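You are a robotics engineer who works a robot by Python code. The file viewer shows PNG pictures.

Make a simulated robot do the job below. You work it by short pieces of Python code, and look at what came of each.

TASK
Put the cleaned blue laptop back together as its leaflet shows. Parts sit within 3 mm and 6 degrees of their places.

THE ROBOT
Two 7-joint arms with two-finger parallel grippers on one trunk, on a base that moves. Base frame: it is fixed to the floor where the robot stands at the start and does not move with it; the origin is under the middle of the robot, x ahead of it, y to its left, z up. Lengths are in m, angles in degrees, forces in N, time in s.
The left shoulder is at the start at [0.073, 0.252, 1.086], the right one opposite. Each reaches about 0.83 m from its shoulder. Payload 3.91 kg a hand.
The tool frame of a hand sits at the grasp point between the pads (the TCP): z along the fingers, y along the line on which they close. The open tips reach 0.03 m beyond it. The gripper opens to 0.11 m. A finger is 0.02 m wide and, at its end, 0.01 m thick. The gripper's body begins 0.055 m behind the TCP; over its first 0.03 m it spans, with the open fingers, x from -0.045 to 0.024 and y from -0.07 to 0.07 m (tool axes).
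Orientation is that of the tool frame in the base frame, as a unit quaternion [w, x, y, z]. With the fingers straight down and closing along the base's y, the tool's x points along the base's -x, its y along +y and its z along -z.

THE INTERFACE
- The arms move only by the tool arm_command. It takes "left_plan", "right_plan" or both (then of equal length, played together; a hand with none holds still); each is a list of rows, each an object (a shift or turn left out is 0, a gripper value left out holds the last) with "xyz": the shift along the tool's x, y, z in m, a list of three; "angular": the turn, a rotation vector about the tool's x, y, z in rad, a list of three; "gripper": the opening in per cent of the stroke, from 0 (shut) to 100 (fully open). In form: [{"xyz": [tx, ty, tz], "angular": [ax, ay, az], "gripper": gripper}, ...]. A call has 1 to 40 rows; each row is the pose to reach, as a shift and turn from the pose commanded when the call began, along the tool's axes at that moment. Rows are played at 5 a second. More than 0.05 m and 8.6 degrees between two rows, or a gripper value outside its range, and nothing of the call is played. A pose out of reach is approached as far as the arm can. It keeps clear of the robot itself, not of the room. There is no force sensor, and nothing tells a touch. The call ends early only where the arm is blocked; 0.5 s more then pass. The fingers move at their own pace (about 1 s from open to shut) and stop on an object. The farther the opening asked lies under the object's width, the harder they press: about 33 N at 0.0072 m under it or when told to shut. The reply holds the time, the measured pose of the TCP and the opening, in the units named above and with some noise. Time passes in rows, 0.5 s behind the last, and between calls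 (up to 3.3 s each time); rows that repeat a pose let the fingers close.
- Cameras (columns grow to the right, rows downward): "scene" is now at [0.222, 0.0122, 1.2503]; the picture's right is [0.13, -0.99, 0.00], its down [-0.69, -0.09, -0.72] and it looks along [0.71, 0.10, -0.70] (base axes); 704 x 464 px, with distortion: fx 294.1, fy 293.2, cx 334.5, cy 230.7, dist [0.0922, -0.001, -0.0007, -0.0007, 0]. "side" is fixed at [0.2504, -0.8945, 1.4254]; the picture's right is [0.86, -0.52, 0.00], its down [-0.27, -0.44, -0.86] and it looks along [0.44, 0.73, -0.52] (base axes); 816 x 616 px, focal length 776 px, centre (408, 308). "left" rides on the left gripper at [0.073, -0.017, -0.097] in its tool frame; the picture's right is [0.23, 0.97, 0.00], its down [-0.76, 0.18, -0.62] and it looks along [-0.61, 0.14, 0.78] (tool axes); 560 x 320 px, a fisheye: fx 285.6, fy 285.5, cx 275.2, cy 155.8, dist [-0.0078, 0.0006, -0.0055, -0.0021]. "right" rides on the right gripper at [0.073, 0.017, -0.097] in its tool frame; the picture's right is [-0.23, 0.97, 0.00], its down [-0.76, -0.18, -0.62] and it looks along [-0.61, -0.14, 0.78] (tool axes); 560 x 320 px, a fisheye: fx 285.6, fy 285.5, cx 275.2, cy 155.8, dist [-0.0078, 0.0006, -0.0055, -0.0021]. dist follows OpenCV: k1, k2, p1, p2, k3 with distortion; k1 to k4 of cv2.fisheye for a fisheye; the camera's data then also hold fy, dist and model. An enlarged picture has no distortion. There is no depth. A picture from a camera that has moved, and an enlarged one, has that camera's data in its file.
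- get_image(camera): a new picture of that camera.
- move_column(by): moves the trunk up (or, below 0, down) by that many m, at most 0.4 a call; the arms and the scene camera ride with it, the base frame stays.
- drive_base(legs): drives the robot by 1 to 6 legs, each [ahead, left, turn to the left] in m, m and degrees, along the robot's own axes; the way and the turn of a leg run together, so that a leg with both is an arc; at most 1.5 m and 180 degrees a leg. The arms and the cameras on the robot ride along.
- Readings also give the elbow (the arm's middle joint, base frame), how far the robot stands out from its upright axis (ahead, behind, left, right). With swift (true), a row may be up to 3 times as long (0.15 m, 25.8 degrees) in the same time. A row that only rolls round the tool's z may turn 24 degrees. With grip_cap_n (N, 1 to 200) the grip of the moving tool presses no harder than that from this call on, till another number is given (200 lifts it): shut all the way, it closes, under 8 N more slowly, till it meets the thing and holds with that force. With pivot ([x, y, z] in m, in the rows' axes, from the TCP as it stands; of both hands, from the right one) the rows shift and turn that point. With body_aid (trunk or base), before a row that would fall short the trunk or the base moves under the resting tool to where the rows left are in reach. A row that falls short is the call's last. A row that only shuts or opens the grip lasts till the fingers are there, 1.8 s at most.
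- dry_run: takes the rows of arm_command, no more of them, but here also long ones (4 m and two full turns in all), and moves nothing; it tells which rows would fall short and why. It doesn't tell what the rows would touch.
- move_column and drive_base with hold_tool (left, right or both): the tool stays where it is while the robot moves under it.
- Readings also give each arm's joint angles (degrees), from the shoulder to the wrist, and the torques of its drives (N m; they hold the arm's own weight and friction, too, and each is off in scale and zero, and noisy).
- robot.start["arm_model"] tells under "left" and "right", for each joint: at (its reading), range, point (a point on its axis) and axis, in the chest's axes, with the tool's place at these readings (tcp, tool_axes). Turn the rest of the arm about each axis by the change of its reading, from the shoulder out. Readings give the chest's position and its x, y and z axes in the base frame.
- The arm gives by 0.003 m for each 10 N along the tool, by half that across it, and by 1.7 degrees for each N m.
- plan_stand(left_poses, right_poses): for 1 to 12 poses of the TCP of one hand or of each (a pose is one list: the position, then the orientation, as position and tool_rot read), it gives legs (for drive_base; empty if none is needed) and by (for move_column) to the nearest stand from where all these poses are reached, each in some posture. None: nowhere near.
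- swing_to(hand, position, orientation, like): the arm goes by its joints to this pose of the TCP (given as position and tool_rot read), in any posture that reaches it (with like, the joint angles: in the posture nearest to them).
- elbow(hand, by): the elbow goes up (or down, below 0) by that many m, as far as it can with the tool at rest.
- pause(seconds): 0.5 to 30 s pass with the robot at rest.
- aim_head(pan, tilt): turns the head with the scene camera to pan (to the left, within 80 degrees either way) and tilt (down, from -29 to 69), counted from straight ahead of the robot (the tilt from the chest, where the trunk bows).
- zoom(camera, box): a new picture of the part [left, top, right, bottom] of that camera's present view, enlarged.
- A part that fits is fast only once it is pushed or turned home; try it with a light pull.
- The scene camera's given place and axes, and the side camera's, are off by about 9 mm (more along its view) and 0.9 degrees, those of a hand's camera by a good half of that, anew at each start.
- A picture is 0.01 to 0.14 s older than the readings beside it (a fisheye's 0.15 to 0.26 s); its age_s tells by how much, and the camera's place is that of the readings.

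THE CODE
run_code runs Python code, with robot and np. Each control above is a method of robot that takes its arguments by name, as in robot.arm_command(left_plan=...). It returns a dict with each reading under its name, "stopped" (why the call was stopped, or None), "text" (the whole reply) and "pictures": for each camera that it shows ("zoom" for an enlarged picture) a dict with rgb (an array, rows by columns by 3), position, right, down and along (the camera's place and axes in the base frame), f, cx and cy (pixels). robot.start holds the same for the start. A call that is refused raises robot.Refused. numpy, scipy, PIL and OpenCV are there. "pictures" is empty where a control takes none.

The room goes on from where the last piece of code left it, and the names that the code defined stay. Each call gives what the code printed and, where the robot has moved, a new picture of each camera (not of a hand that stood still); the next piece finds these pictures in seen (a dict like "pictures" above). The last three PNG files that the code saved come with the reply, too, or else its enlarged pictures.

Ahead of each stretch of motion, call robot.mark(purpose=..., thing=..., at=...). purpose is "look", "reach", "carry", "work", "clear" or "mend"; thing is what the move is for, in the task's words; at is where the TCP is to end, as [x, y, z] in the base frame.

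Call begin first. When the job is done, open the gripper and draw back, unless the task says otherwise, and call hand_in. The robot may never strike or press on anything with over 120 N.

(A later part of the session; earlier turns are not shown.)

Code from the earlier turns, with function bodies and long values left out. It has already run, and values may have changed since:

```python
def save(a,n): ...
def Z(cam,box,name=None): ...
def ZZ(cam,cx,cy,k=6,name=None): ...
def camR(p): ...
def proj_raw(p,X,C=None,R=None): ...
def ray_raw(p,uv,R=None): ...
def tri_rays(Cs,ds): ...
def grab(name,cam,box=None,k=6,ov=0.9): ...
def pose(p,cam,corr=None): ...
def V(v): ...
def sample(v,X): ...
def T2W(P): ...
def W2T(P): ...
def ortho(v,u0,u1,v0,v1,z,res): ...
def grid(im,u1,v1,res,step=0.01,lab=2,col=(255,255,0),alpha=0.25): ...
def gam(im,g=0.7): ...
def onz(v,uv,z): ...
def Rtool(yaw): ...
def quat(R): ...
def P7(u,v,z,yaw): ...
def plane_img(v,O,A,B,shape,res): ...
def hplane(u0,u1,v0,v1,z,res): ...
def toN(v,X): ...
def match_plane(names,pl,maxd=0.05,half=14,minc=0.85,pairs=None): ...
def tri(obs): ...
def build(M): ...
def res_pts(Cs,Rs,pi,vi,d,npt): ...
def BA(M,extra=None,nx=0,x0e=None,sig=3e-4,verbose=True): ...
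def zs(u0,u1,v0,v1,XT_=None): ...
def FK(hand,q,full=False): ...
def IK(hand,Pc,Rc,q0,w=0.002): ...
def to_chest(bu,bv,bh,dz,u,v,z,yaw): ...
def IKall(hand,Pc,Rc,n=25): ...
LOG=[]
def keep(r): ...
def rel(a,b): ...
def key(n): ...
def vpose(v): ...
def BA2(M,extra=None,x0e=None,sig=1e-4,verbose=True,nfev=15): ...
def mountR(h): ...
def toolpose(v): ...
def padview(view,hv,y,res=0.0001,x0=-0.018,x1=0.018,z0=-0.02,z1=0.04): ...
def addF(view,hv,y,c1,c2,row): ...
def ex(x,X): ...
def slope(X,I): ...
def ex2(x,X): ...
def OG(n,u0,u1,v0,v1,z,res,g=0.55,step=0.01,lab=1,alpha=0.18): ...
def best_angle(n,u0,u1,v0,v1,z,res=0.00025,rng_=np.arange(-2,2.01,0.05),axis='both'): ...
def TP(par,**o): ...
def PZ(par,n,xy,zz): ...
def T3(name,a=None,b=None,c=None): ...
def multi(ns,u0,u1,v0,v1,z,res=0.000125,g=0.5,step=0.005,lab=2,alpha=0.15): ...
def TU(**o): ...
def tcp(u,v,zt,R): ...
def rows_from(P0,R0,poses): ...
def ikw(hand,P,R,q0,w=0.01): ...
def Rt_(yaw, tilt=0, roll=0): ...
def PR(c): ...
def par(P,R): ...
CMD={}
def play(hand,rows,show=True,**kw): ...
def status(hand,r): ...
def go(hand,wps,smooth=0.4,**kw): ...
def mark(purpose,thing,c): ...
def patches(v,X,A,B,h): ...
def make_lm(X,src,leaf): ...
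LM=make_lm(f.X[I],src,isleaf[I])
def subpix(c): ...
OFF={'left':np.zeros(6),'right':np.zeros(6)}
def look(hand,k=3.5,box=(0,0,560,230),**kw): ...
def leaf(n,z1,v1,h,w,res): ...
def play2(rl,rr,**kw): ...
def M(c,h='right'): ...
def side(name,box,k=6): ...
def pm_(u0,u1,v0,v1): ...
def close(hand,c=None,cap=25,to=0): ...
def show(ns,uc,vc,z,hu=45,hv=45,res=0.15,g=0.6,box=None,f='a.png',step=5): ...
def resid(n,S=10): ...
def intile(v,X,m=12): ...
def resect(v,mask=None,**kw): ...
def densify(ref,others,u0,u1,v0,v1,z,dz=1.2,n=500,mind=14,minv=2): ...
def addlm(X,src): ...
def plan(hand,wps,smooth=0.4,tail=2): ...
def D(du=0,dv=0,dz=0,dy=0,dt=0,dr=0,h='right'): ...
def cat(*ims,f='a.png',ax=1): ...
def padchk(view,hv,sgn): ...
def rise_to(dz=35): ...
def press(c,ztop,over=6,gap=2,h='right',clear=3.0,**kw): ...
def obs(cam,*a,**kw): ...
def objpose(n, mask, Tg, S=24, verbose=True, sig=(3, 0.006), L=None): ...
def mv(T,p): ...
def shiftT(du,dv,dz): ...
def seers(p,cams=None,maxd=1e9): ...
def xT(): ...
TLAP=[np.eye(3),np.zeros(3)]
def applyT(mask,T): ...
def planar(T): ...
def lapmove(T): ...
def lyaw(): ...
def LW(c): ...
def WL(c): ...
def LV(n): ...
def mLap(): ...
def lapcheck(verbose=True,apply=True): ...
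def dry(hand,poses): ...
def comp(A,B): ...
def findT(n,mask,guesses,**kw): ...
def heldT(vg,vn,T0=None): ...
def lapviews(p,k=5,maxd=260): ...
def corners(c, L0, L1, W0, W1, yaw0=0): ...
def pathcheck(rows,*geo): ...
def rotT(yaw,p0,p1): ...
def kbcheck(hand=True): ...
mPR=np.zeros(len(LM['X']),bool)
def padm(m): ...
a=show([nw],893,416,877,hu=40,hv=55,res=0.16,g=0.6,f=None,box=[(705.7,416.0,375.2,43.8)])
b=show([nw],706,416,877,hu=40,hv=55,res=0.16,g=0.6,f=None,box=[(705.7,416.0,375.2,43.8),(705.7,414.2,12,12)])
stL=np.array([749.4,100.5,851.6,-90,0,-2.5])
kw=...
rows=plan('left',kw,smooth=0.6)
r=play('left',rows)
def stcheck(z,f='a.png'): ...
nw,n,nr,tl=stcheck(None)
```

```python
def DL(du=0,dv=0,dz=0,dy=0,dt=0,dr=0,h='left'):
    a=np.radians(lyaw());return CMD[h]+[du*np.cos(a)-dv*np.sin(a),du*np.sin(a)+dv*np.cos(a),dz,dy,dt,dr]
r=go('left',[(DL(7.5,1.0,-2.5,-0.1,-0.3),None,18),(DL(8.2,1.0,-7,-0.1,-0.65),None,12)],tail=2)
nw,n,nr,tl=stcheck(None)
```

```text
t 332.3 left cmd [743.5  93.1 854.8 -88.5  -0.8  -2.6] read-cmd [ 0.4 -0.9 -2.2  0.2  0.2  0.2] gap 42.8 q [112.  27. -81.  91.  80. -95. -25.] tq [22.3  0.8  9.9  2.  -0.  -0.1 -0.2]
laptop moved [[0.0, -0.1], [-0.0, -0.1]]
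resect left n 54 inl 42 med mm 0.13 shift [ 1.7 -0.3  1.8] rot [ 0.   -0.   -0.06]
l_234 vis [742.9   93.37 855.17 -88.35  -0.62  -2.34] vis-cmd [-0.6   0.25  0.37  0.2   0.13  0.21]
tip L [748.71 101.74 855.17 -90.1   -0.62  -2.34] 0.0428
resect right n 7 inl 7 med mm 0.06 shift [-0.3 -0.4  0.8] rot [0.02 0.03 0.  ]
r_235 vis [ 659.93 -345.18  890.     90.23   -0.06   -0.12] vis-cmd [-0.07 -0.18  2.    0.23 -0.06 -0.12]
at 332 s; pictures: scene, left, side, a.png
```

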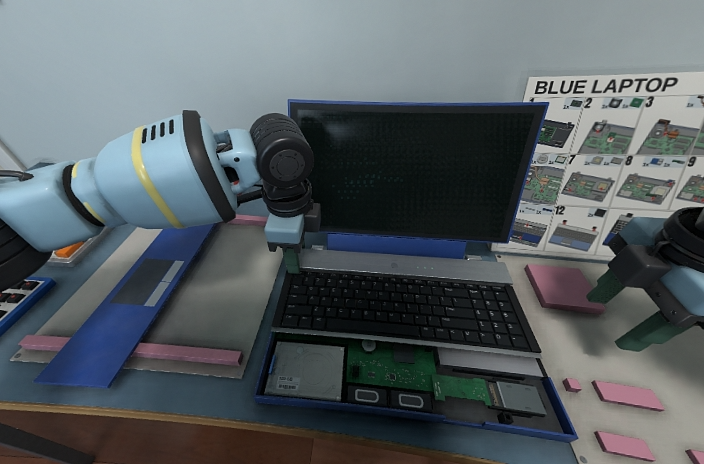

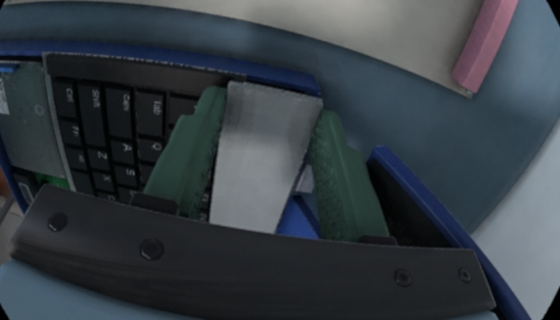

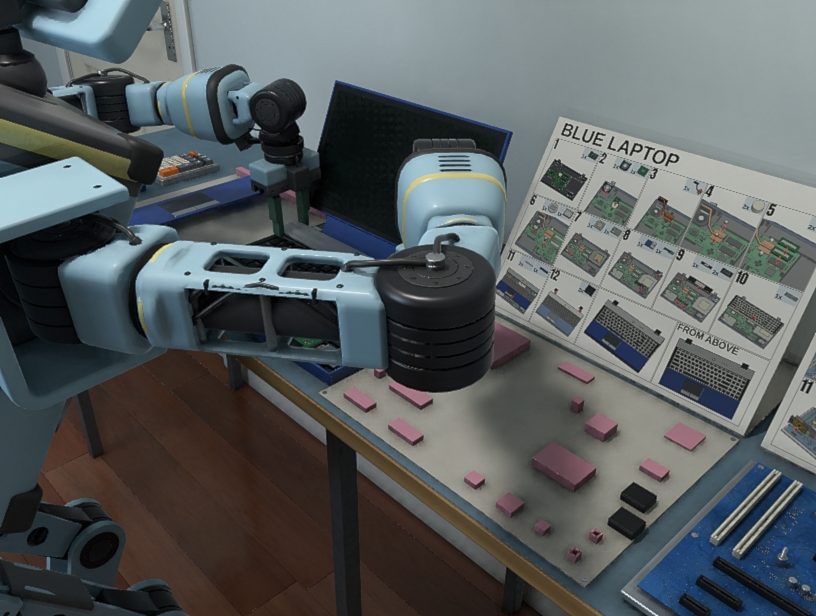

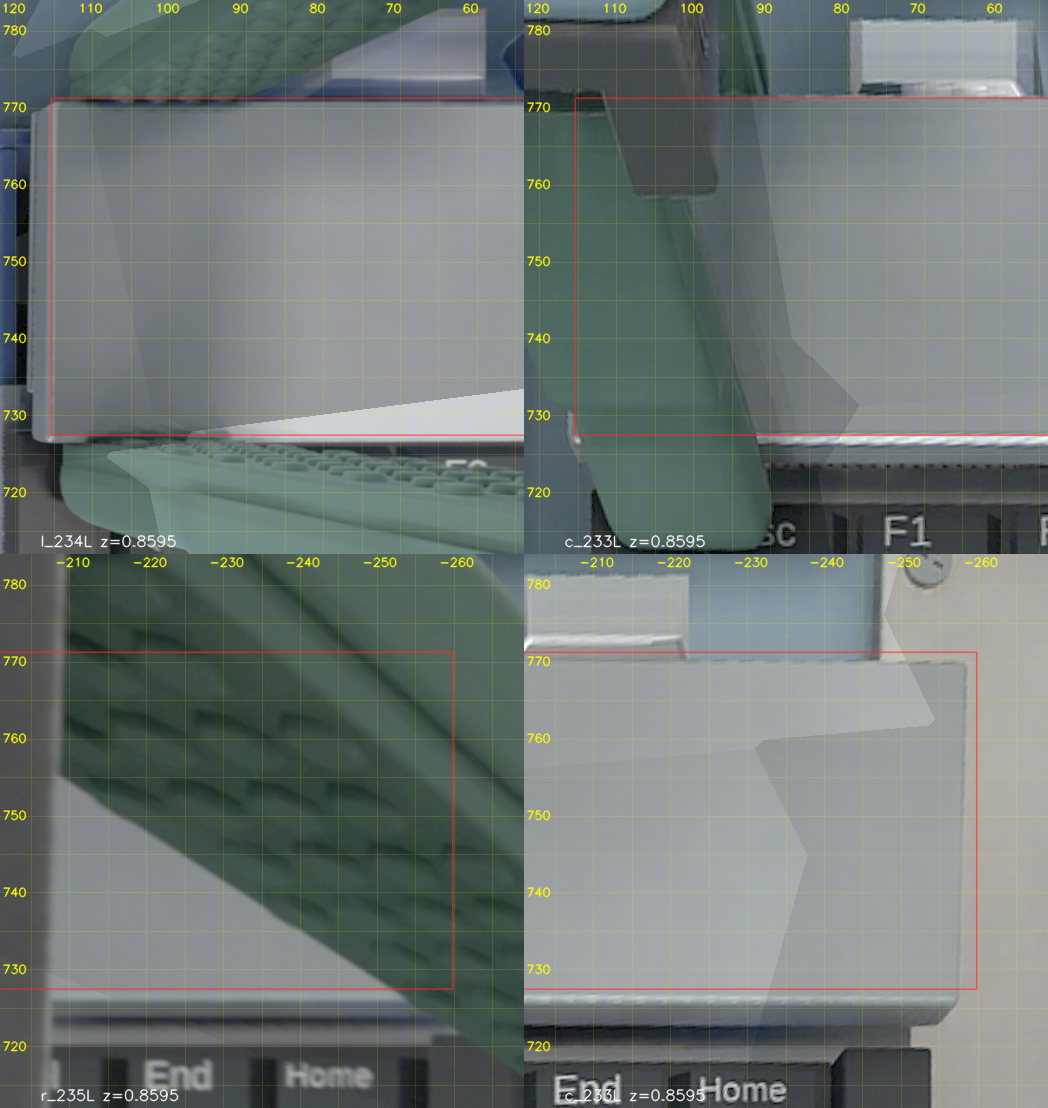

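```python
nc=obs('scene',700,790,-270,-170,z=855)
a=[show([LV(k)],728,-228,856.5,hu=14,hv=40,res=0.055,g=0.55,f=None,step=5) for k in (nr,nc)]
a+=[show([LV(nc)],772,-228,857.5,hu=12,hv=40,res=0.055,g=0.55,f=None,step=5)]
cat(*a,ax=0);print((W2T(vpose(V(LV(nr)))[0])*1000).round(0),(W2T(vpose(V(LV(nc)))[0])*1000).round(0))
```

```text
resect scene n 13 inl 12 med mm 0.05 shift [-0.1  0.2  0.3] rot [-0.    0.01 -0.01]
[ 630. -403. 1012.] [ 407.    0. 1260.]
at 332 s; pictures: a.png
```

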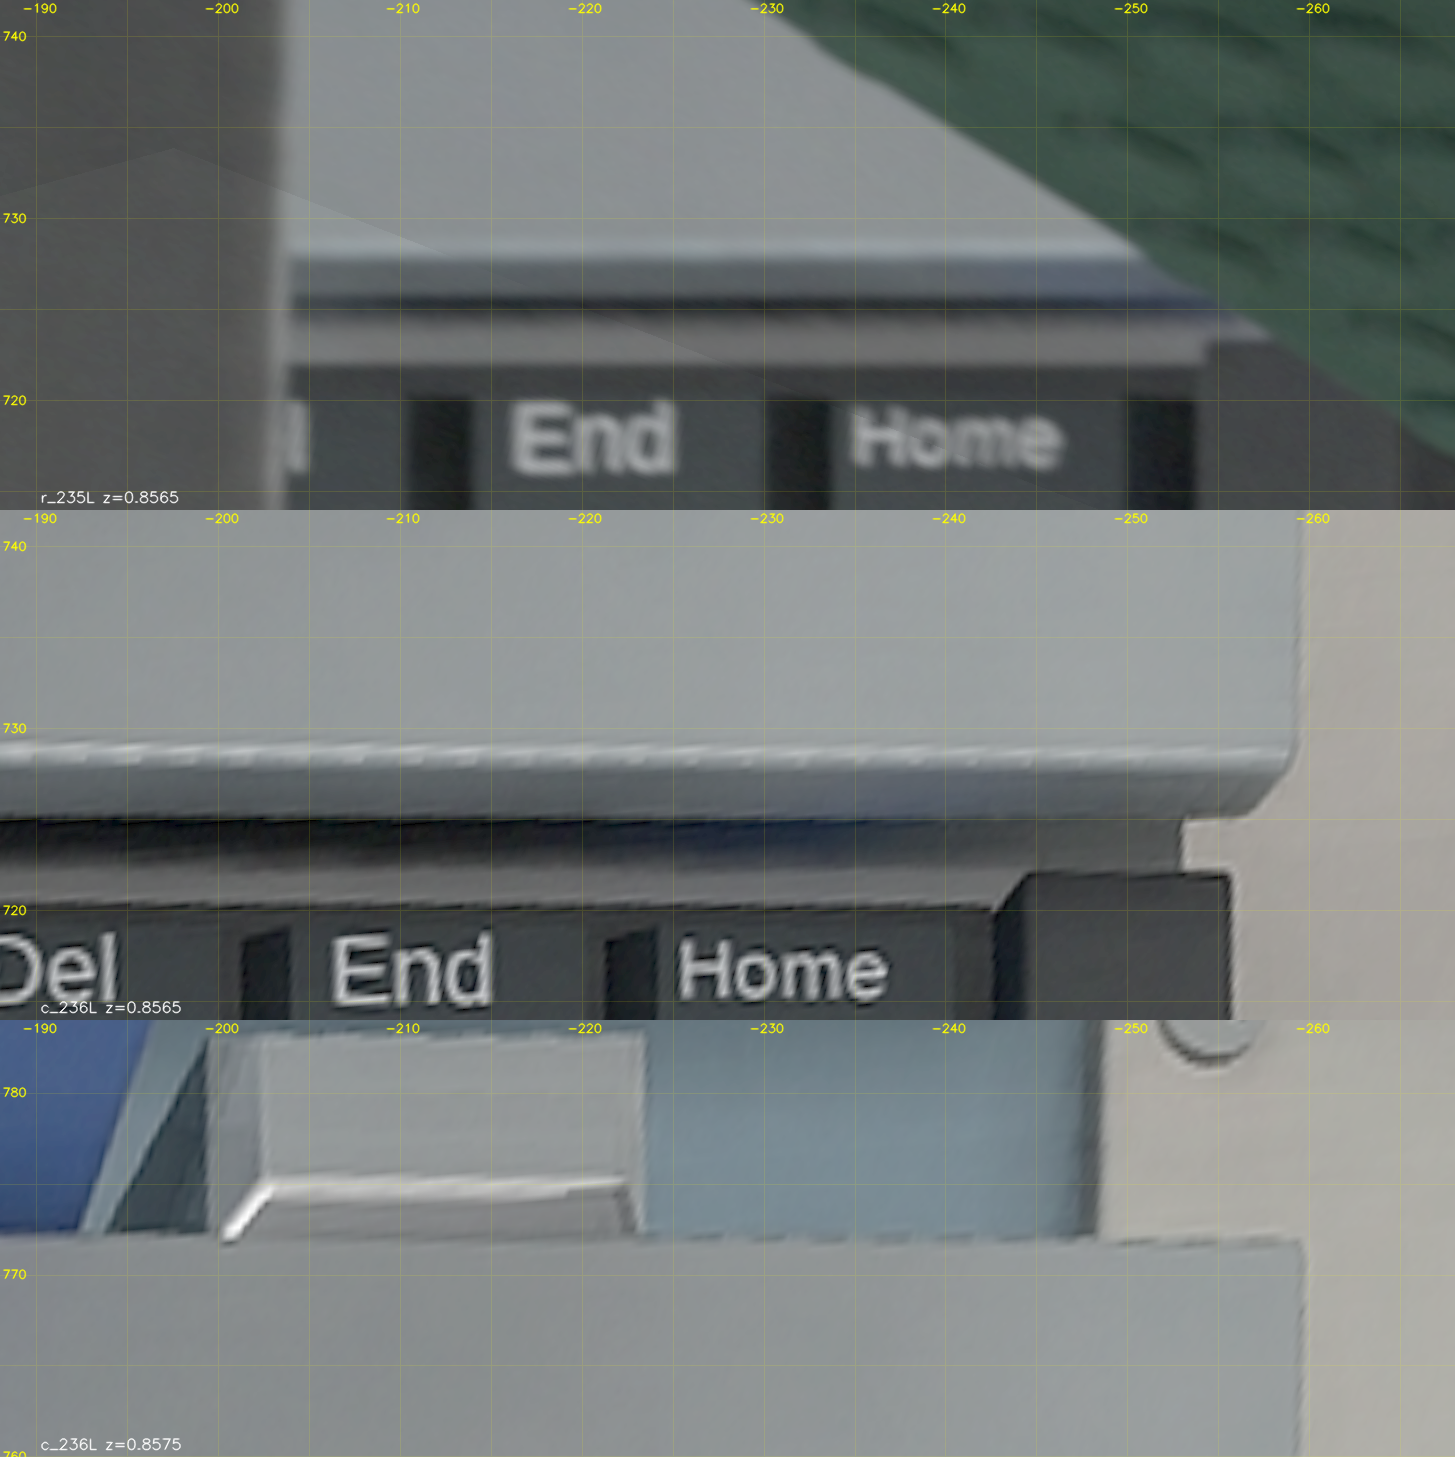

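```python
r=go('left',[(DL(0.7,-0.1,-2.5,-0.2,-0.36),None,6)],tail=2)
nw=lapcheck();n=look('left',k=4,box=(0,0,560,230),S=30);tl=WL(V(n)['tip']);print('tip L',tl.round(2))
nc=obs('scene',700,790,-270,120,z=855)
B=[(749.4,-72.2,43.8,375.2)]
a=[show([LV(n)],748,88,tl[2]+4.3,hu=32,hv=34,res=0.1,g=0.55,f=None,box=B),show([LV(nc)],748,-235,852,hu=32,hv=34,res=0.1,g=0.55,f=None,box=B)]
cat(*a);save(gam(ZZ('scene',305,262,9)['rgb'],0.6),'b.png')
```

```text
t 334.0 left cmd [744.2  93.  852.3 -88.7  -1.1  -2.6] read-cmd [-0.8 -0.1 -2.3  0.2  0.1  0.3] gap 42.8 q [112.  27. -81.  90.  80. -95. -26.] tq [22.2  1.   9.3  2.2 -0.2 -0.2 -0.1]
laptop moved [[0.0, -0.1], [-0.0, -0.1]]
resect left n 51 inl 39 med mm 0.15 shift [ 1.  -0.8  1.2] rot [0.05 0.06 0.03]
l_238 vis [743.98  93.66 853.07 -88.57  -1.    -2.18] vis-cmd [-0.22  0.62  0.77  0.18  0.11  0.37]
tip L [749.8  102.   853.07 -90.32  -1.    -2.18]
resect scene n 82 inl 70 med mm 0.06 shift [-0.   0.2 -0. ] rot [-0.01 -0.01 -0.02]
at 334 s; pictures: scene, side, a.png, b.png
```

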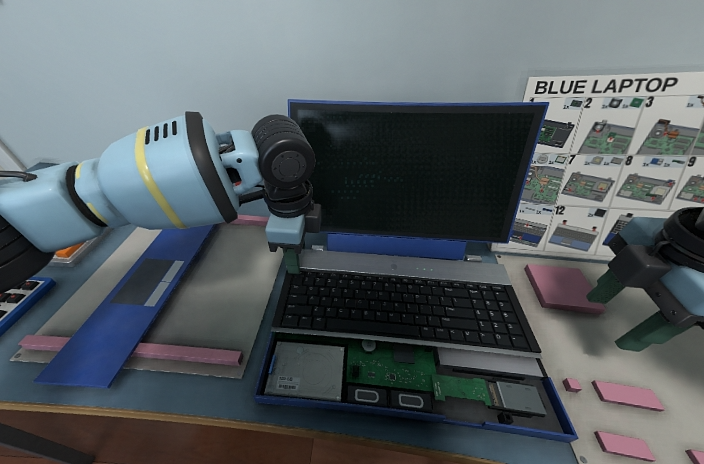

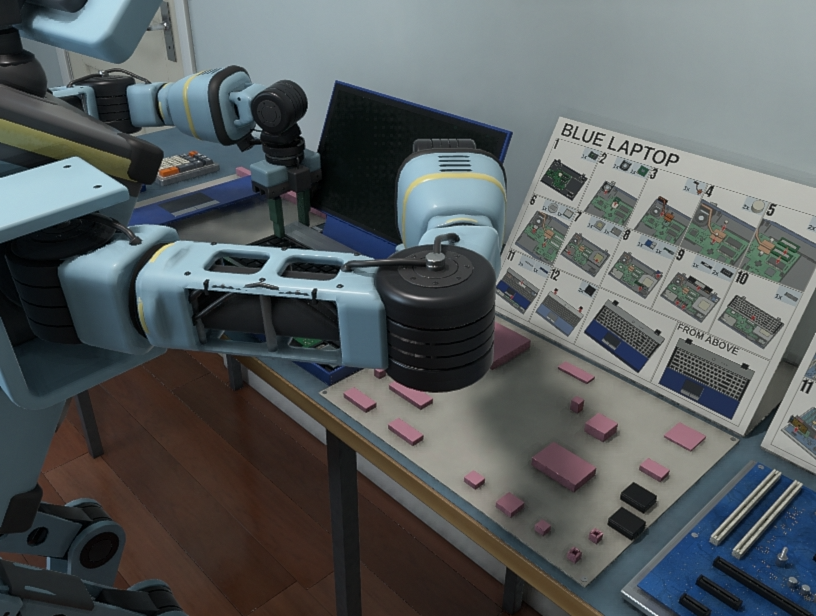

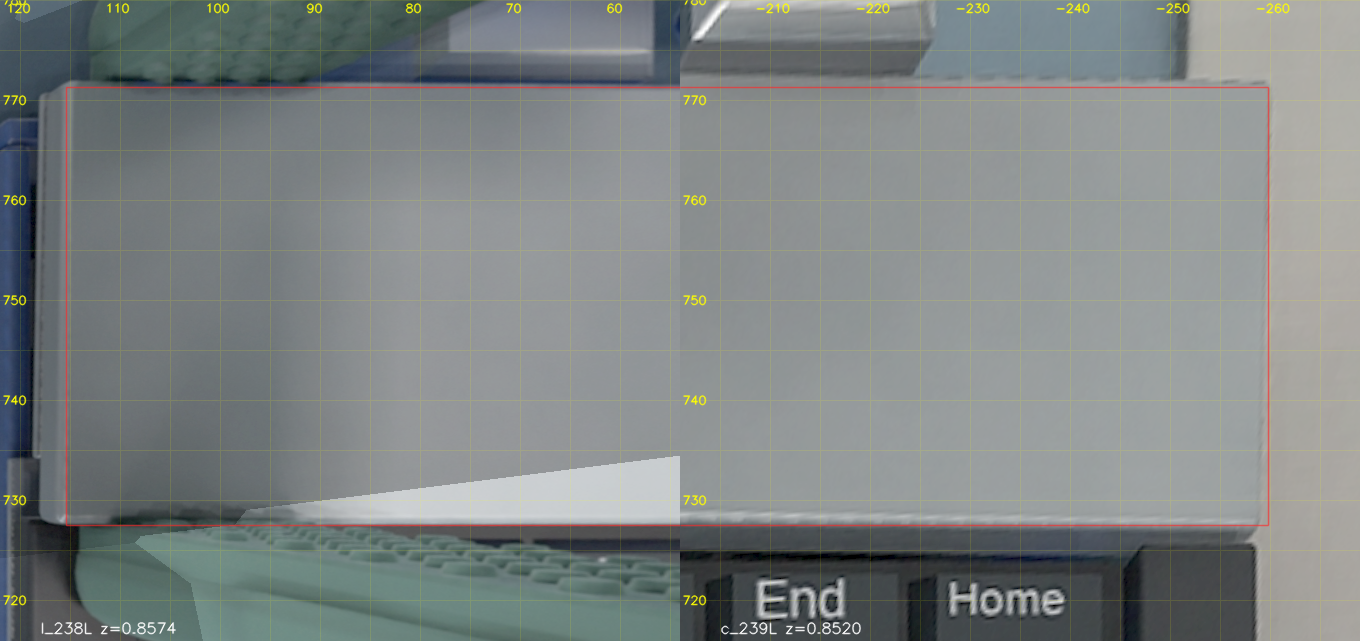

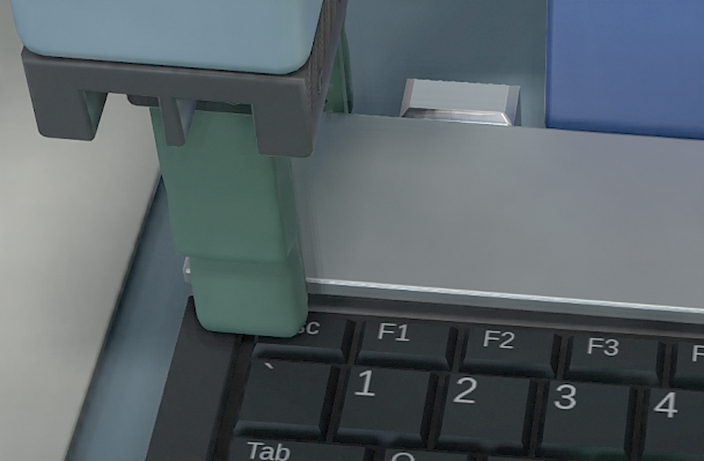

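```python
r=play('left',np.array([np.r_[CMD['left'],47.6]]))
nw=lapcheck();n=look('left',k=4,box=(0,0,560,230),S=30);tl=WL(V(n)['tip']);print('tip L',tl.round(2))
nc=obs('scene',700,790,-270,120,z=855)
a=[show([LV(n)],748,88,852,hu=32,hv=34,res=0.1,g=0.55,f=None,box=B),show([LV(nc)],748,-235,852,hu=32,hv=34,res=0.1,g=0.55,f=None,box=B)]
cat(*a);save(gam(ZZ('scene',305,262,9)['rgb'],0.6),'b.png')
```

```text
t 334.8 left cmd [744.2  93.  852.3 -88.7  -1.1  -2.6] read-cmd [-0.8  0.  -2.2  0.3  0.1  0.1] gap 47.7 q [112.  27. -81.  90.  80. -95. -26.] tq [22.7  0.3  9.6  2.1 -0.1 -0.2 -0.1]
laptop moved [[2.0, 1.1], [0.1, -0.2]]
resect left n 46 inl 35 med mm 0.12 shift [ 0.9 -0.8  0.8] rot [ 0.05 -0.02  0.01]
l_241 vis [744.13  93.7  852.73 -88.57  -1.    -2.36] vis-cmd [-0.07  0.66  0.43  0.18  0.11  0.19]
tip L [748.01 102.07 852.73 -90.02  -1.    -2.36]
resect scene n 85 inl 72 med mm 0.06 shift [0.2 0.2 0. ] rot [-0.01  0.01 -0.01]
at 335 s; pictures: scene, left, side, a.png, b.png
```

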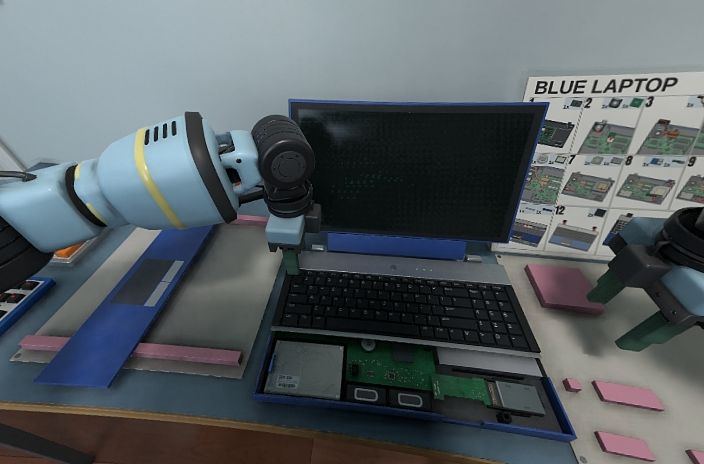

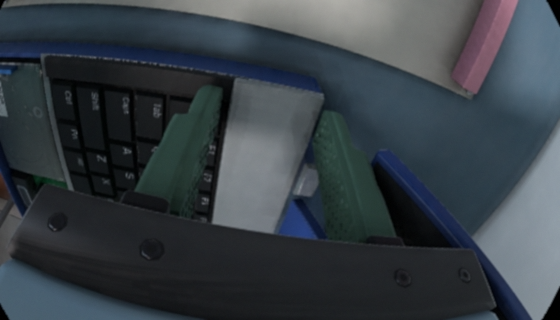

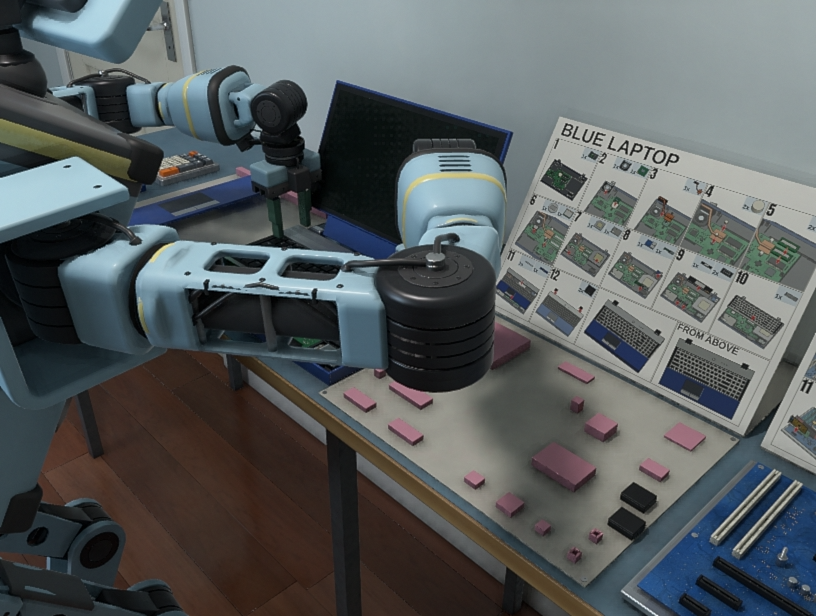

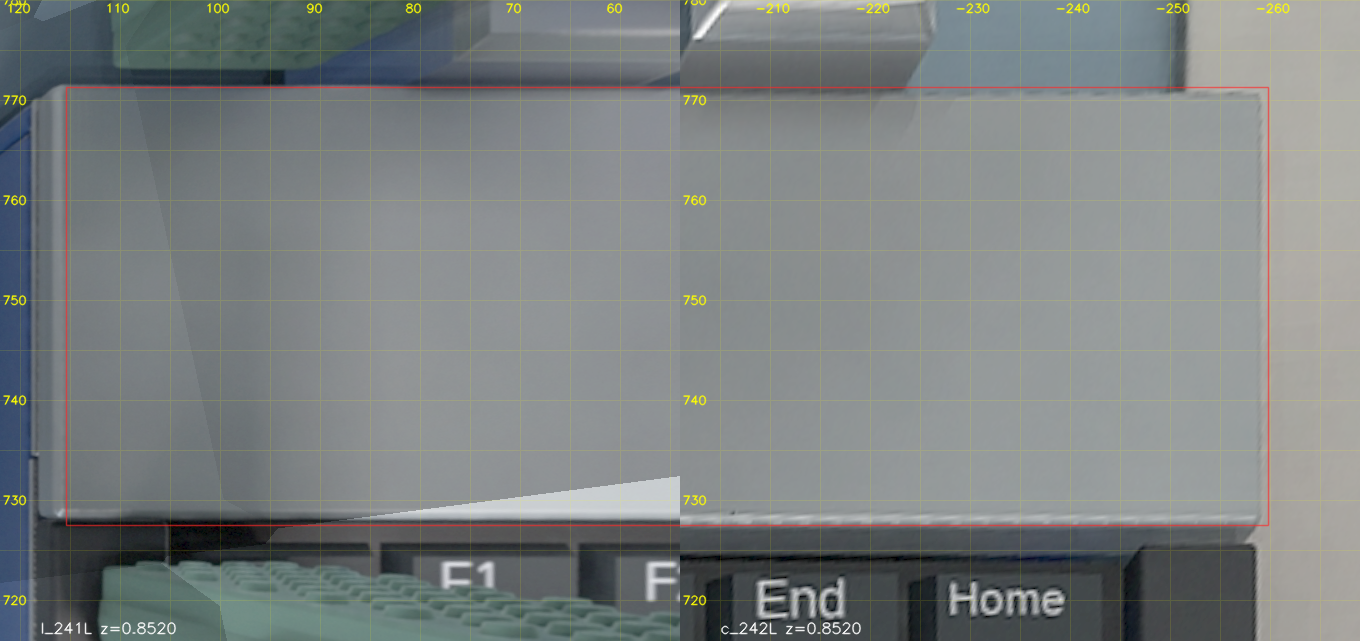

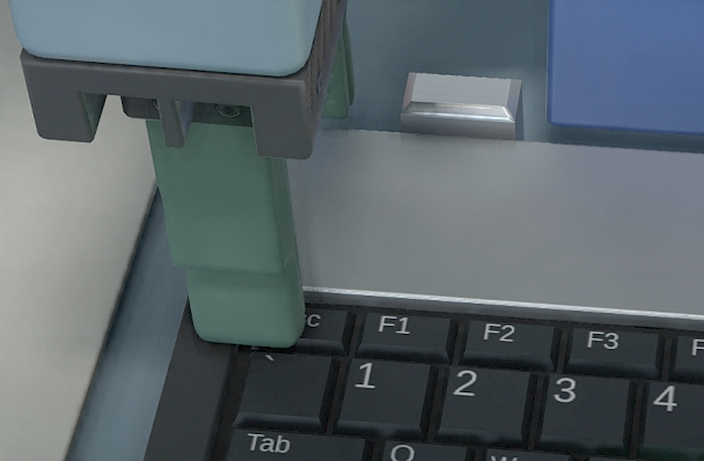

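```python
OFF['right']=np.array([-0.9,0.9,1.1,0.1,0,0.0]);OFF['left']=np.array([-0.7,0.1,1.0,0.1,-0.1,0.0])
pg=[705.7,329.1,843.4,0,0,0]
p=LW([757.5,-93,851.8,0,2,0]);mark('work','top strip',p)
rl=plan('left',[(D(-5,0,14,h='left'),None,45),(D(-25,30,45,5,1,2,h='left'),None,120),(M([700,315,895,-6,0,0],'left'),102,180),(M([705.7,329.1,878,0,0,0],'left'),102,90),(M([705.7,329.1,857,0,0,0],'left'),102,50)])
rr=plan('right',[(M([690,-250,895,55,1,0]),3,150),(M(p+[-12,-10,30,2,0,0]),3,160),(M(p+[0,0,12,0,0,0]),3,70),(M(p+[0,0,2.5,0,0,0]),3,30),(M(p+[0,0,-10,0,0,0]),3,12)],tail=1)
print(len(rl),len(rr))
r=play2(rl,rr,grip_cap_n=200)
nw=lapcheck();o=OFF['right'].copy();nr=look('right',k=4);OFF['right']=o;print(WL(V(nr)['tip']).round(2))
nc=obs('scene',700,790,-270,120,z=855)
a=[show([LV(nc)],748,88,850.3,hu=32,hv=34,res=0.1,g=0.55,f=None,box=B),show([LV(nr)],748,-235,850.3,hu=32,hv=34,res=0.1,g=0.55,f=None,box=B)]
cat(*a);save(gam(ZZ('scene',305,262,9)['rgb'],0.6),'b.png')
```

```text
21 23
t 340.0 left cmd [706.4 329.  856.   -0.1   0.1   0. ] read-cmd [-0.5  0.3  1.2 -0.2  0.2  0.2] gap 101.0 q [107.  60. -75. 100.  84. -94.  39.] tq [18.1  2.2  9.8  1.5  0.  -0.4 -0.2]
t 340.0 right cmd [ 759.5 -102.   840.7    1.4    2.     0. ] read-cmd [0.9 0.2 8.2 0.3 0.3 0.1] gap 4.4 q [119.  19. -92.  81.  87. -86.  60.] tq [14.   0.8  2.  -0.3  0.1  0.4 -0.3]
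laptop moved [[-0.1, -0.0], [0.0, -0.0]]
resect right n 27 inl 26 med mm 0.07 shift [0.2 0.8 0.1] rot [ 0.04  0.04 -0.06]
r_244 vis [ 758.3  -100.99  851.29    1.59    2.22   -0.03] vis-cmd [-1.17  0.98 10.59  0.23  0.22 -0.03]
[757.23 -92.92 851.29   0.13   2.22  -0.03]
resect scene n 86 inl 75 med mm 0.05 shift [0.  0.1 0. ] rot [-0.01 -0.   -0.  ]
at 340 s; pictures: scene, right, left, side, a.png, b.png
```

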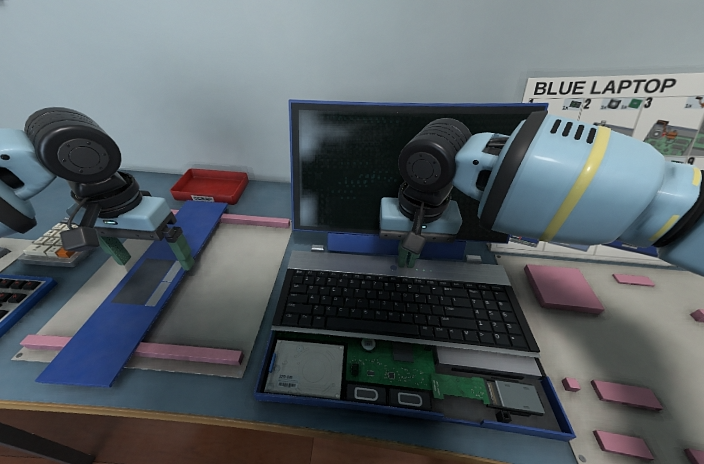

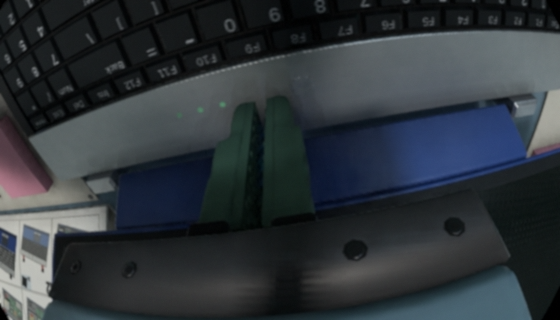

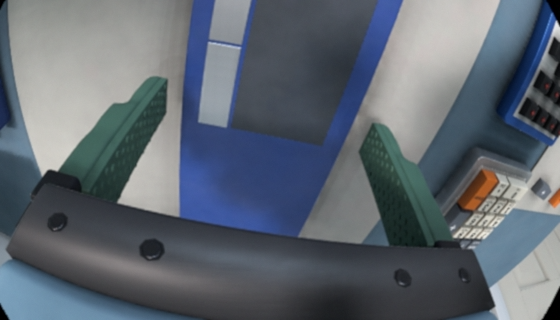

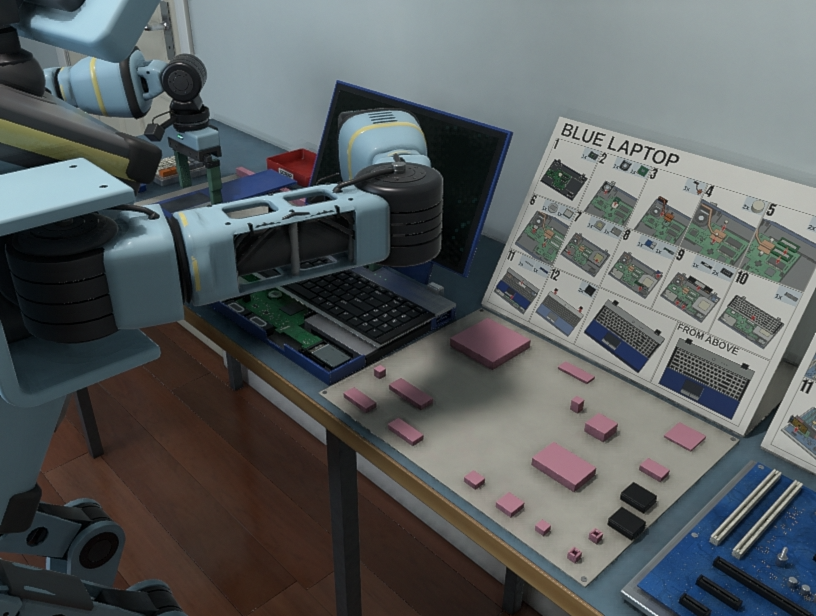

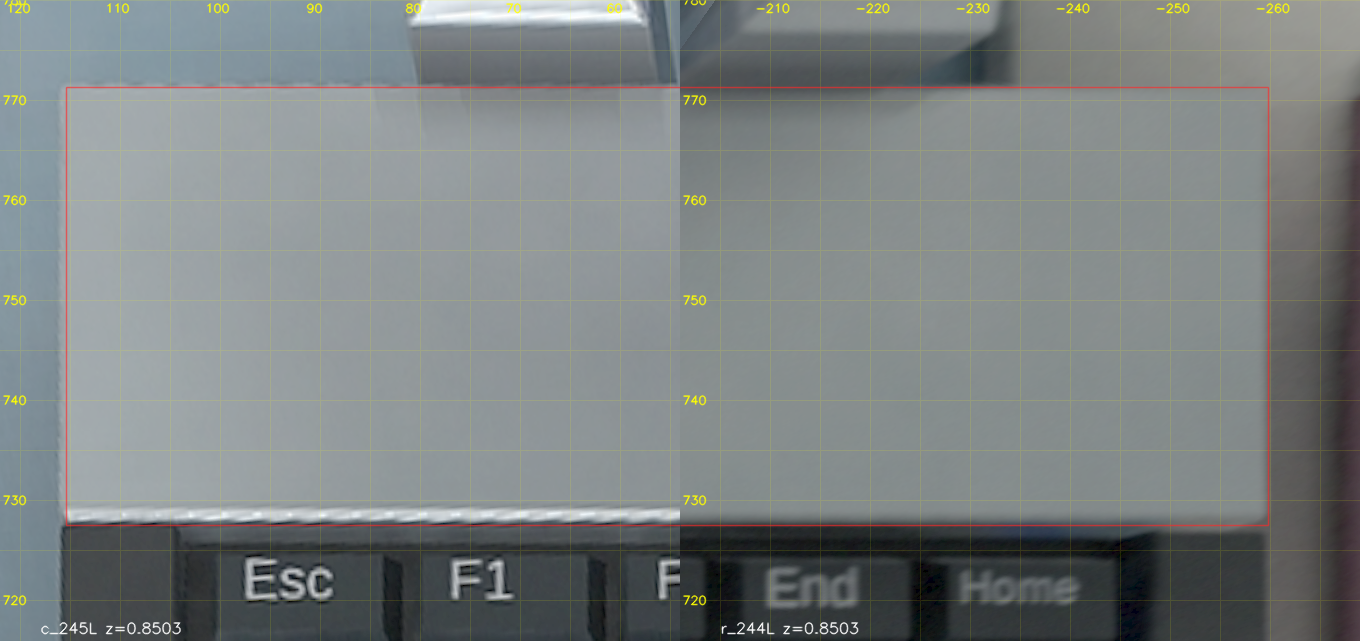

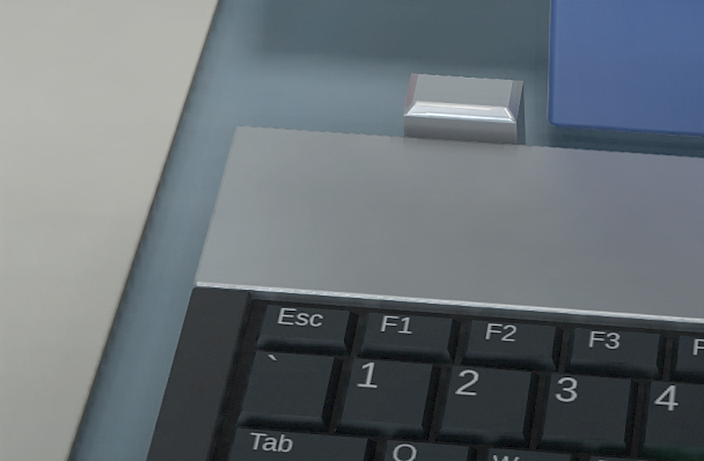

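```python
n=look('left',k=4,box=(0,0,560,230),S=30)
show([n],690,329,847.3,hu=50,hv=70,res=0.12,g=0.6,box=[(705.7,329.3,375.2,92.6)])
x=W2T((LM['X']-TLAP[1])@TLAP[0])*1000
LM['on']&=~(mLap()&(x[:,0]>612)&(x[:,2]<846))
# palm-rest pegs, expected on the mat
for nm,(u,v) in (('P5',(572.0,-11.8)),('P6',(538.8,-191.8))): print(nm,705.7+(-72.0-v),329.2+(u-574.1))
ks=[k for k,d,o in seers([825,294,839]) if not k.endswith('L')][:12];print(ks)
```

```text
resect left n 6 inl 6 med mm 0.07 shift [-1.1 -0.1  0.8] rot [-0.    0.02 -0.  ]
l_246 vis [704.33 329.45 856.73  -0.14   0.22   0.09] vis-cmd [-2.07  0.45  0.73 -0.04  0.12  0.09]
P5 645.5 327.09999999999997
P6 825.5 293.8999999999999
['l_246', 'l_215', 'l_207', 'l_209', 'r_35', 'r_31', 'r_97', 'r_39', 'r_63', 'r_62', 'r_60', 'r_135']
at 340 s; pictures: a.png
```

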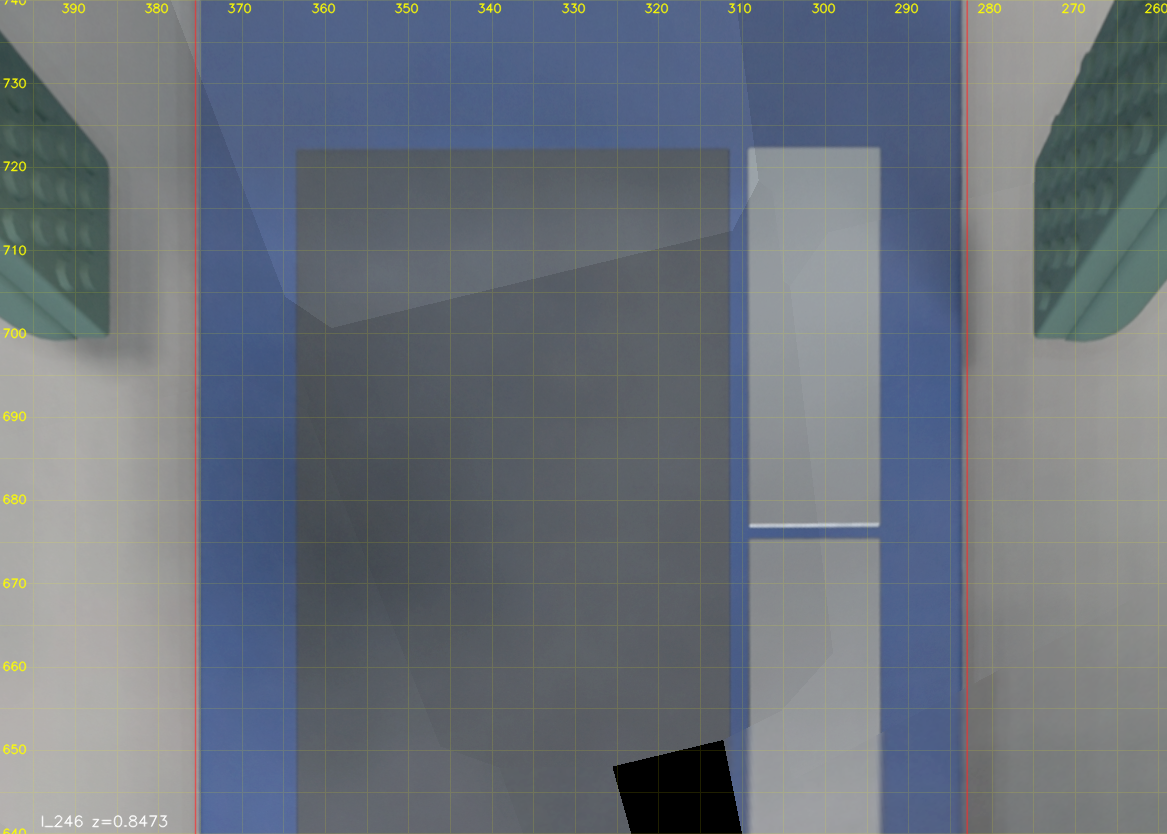

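```python
OFF['right']=np.array([-0.4,0.3,1.5,0.1,-0.1,0.1]);OFF['left']=np.array([-1.3,0.4,0.8,0,0.05,0.08])
pg=[705.7,329.1,843.5,0,0,0];mark('reach','palm rest',pg)
rl=plan('left',[(M(pg,'left'),98,25)],tail=2)
rr=plan('right',[(D(-2,0,28),None,60),(D(-30,-30,52),None,130),(M([640,-630,892,0,8,0]),42,220),(M([634.5,-660.85,870,0,8,0]),42,100),(M([634.5,-660.85,848,0,8,0]),42,55)])
rl=np.vstack([rl,np.tile(np.r_[rl[-1,:6],98],(3,1)),np.tile(np.r_[rl[-1,:6],0],(2,1))])
r=play2(rl,rr,grip_cap_n=200)
ng=look('left',k=4,box=(0,0,560,230),S=30);print(r['left_finger_gap'])
nw=lapcheck()
a=show([ng],690,329,847.3,hu=40,hv=70,res=0.12,g=0.6,box=[(705.7,329.15,375.2,92.1)],f=None)
nc=obs('scene',700,790,-270,120,z=855)
b=cat(show([LV(nc)],748,88,850.3,hu=32,hv=34,res=0.12,g=0.55,f=None,box=B),show([LV(nc)],748,-235,850.3,hu=32,hv=34,res=0.12,g=0.55,f=None,box=B),f=None)
cat(a,b,ax=0)
```

```text
t 345.7 left cmd [707.  328.7 842.7   0.   -0.   -0.1] read-cmd [-0.6 -1.3 -3.6  0.1 -0.1  0.1] gap 91.4 q [107.  60. -76. 100.  84. -93.  40.] tq [17.5  2.6  9.7  1.4  0.2 -0.5 -0.2]
t 345.7 right cmd [ 634.9 -661.2  846.5   -0.1    8.1   -0.1] read-cmd [ 1.1  0.  -1.6 -0.2 -0.1 -0.2] gap 42.4 q [114.  86. -87.  82.  91. -78.  -5.] tq [10.7  3.   8.6 -0.2  0.2  0.3 -0.3]
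resect left n 6 inl 6 med mm 0.05 shift [1.4 1.8 1.3] rot [ 0.02 -0.02  0.03]
l_247 vis [707.03 329.38 842.04   0.06  -0.14   0.15] vis-cmd [ 0.03  0.68 -0.66  0.06 -0.09  0.23]
0.0914
laptop moved [[-0.3, 0.6], [-0.4, 0.4]]
resect scene n 86 inl 74 med mm 0.06 shift [-0.6  0.7 -0.2] rot [-0.01 -0.04 -0.03]
at 346 s; pictures: scene, right, left, side, a.png
```

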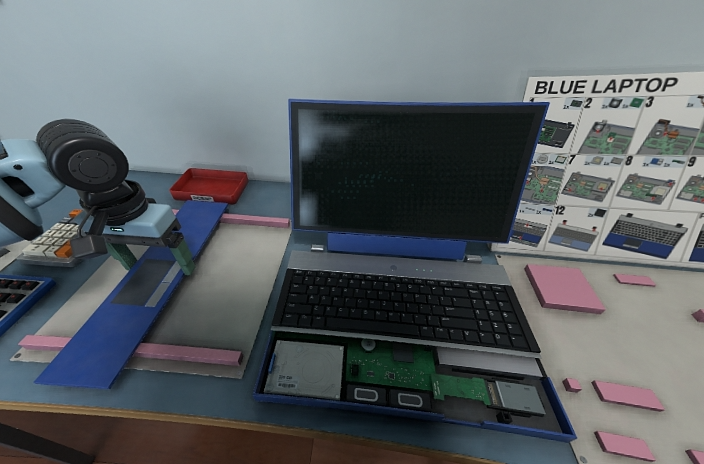

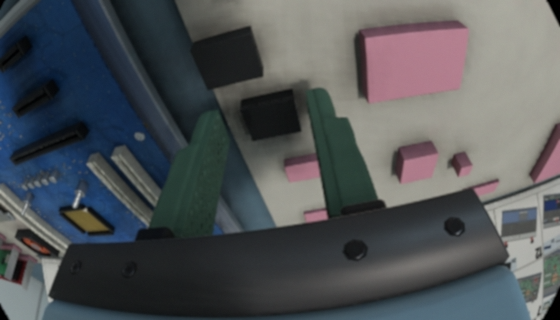

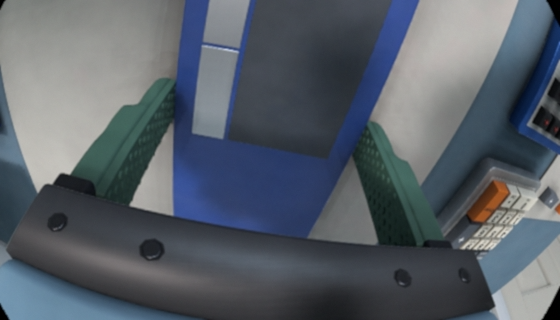

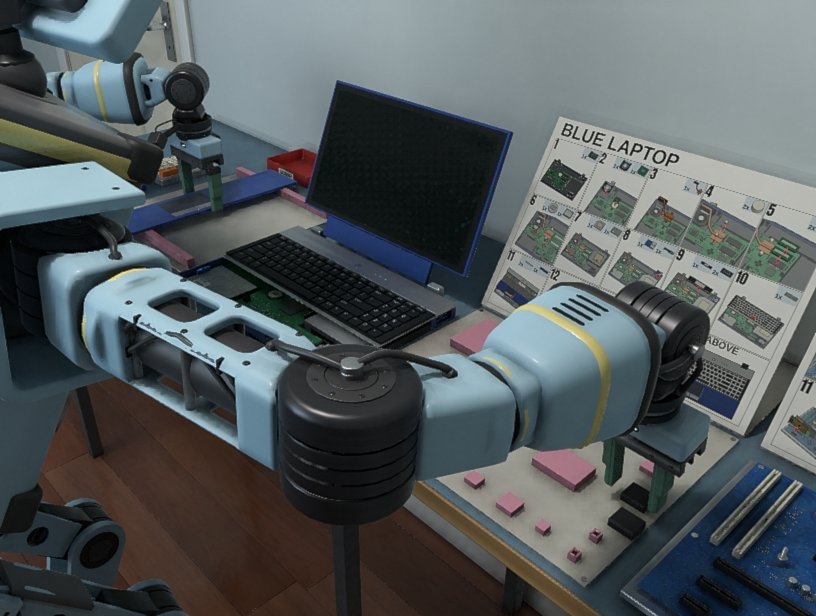

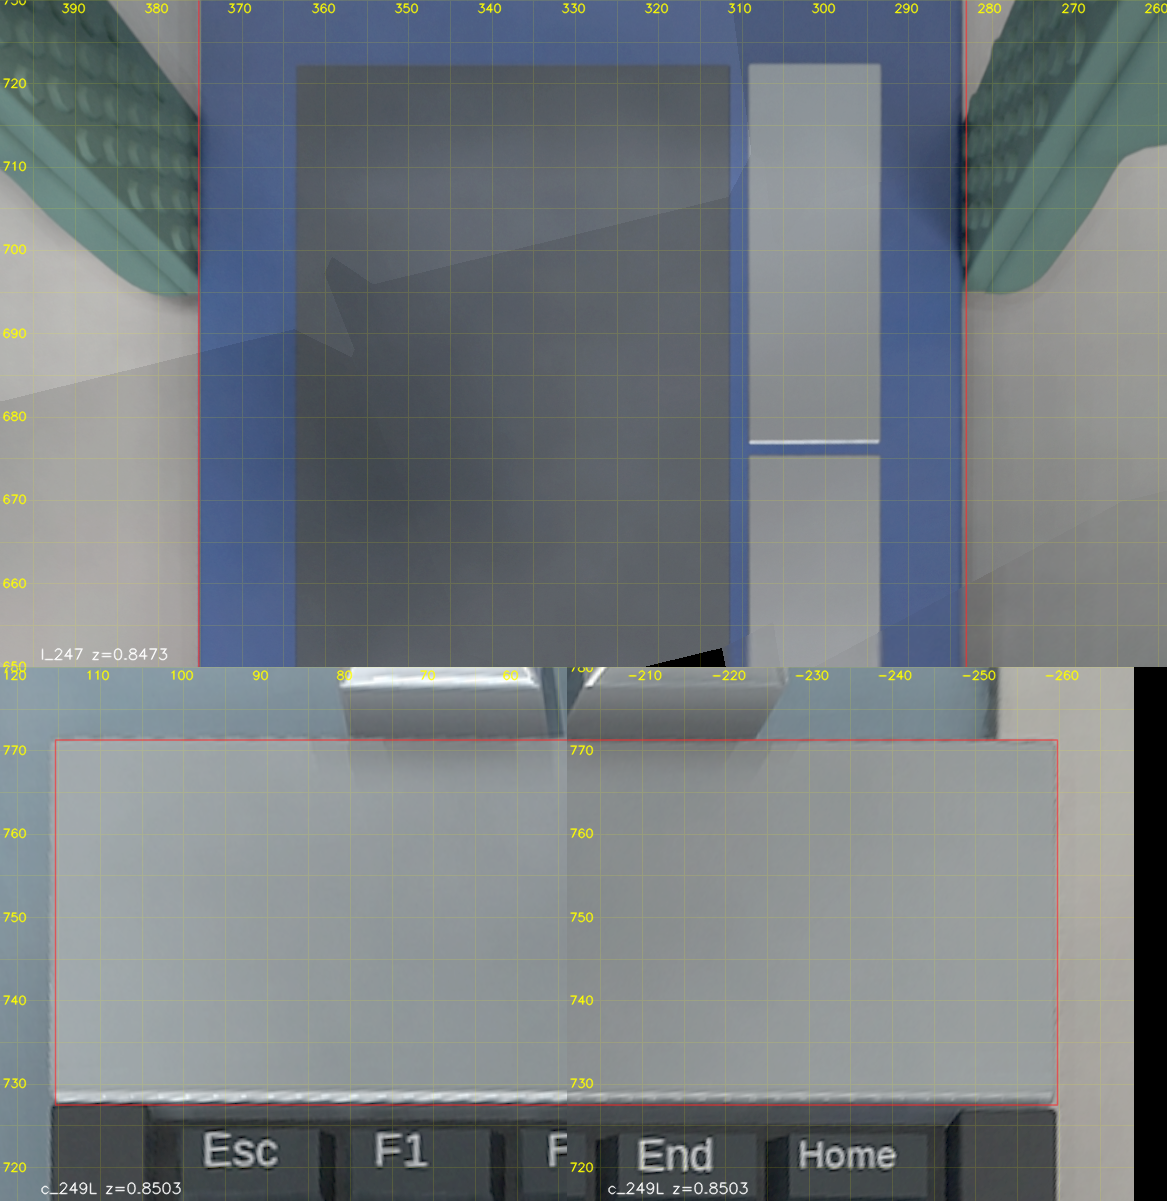

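```python
LM['on']&=~mPR
nw=lapcheck();tg=V(ng)['tip']
prL=np.array([574.1-5.3*0.052+0.2,-72.0-1.3,848.9,-90,0,-3.0]);pr=LW(prL);mark('carry','palm rest',pr)
OFF['left']=np.array([-0.5,0.2,0.6,0.2,0.05,0.1])
kw=[([703,329,872,0,0,0],None,60),([650,318,888,-12,0,0],None,130),([575,240,890,-50,0,0],None,150),([565,90,886,-80,0,-1],None,170),(M(pr+[-4,10,27,0,0,0],'left'),None,150),(M(pr+[-1.5,0,10,0,0,0],'left'),None,45)]
rows=plan('left',kw,smooth=0.6)
pathcheck(rows[::2],-189,186.3,-46,46);dry('left',[k[0] for k in kw]+[M(pr,'left')])
```

```text
laptop moved [[0.3, -0.5], [0.4, -0.4]]
[707. 329. 845.   0.  -0.  -0.] max u near screen None min u 518.0 min v 283.0
[704. 329. 860.  -0.  -0.  -0.] max u near screen None min u 514.0 min v 282.0
[679. 324. 879.  -6.  -0.  -0.] max u near screen None min u 486.0 min v 260.0
[639. 305. 888. -18.   0.   0.] max u near screen None min u 445.0 min v 203.0
[607. 273. 889. -34.   0.   0.] max u near screen None min u 424.0 min v 132.0
[581. 235. 889. -49.   0.  -0.] max u near screen 743.0 min u 422.0 min v 64.0
[571. 176. 888. -63.   0.  -0.] max u near screen 699.0 min u 443.0 min v -11.0
[567. 110. 886. -75.  -0.  -1.] max u near screen 659.0 min u 474.0 min v -82.0
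[567.  48. 883. -82.  -0.  -2.] max u near screen 636.0 min u 495.0 min v -143.0
[569. -11. 880. -85.  -0.  -2.] max u near screen 626.0 min u 507.0 min v -200.0
[571. -62. 874. -88.  -0.  -3.] max u near screen 619.0 min u 518.0 min v -250.0
[573. -83. 863. -89.  -0.  -3.] max u near screen 619.0 min u 523.0 min v -270.0
[574. -86. 859. -89.  -0.  -3.] max u near screen 620.0 min u 524.0 min v -273.0
[574. -86. 858. -89.  -0.  -3.] max u near screen 620.0 min u 524.0 min v -273.0
every row is in reach
at 346 s; pictures: scene, side, 3050_zoom.png, 3051_zoom.png, 3052_zoom.png
```

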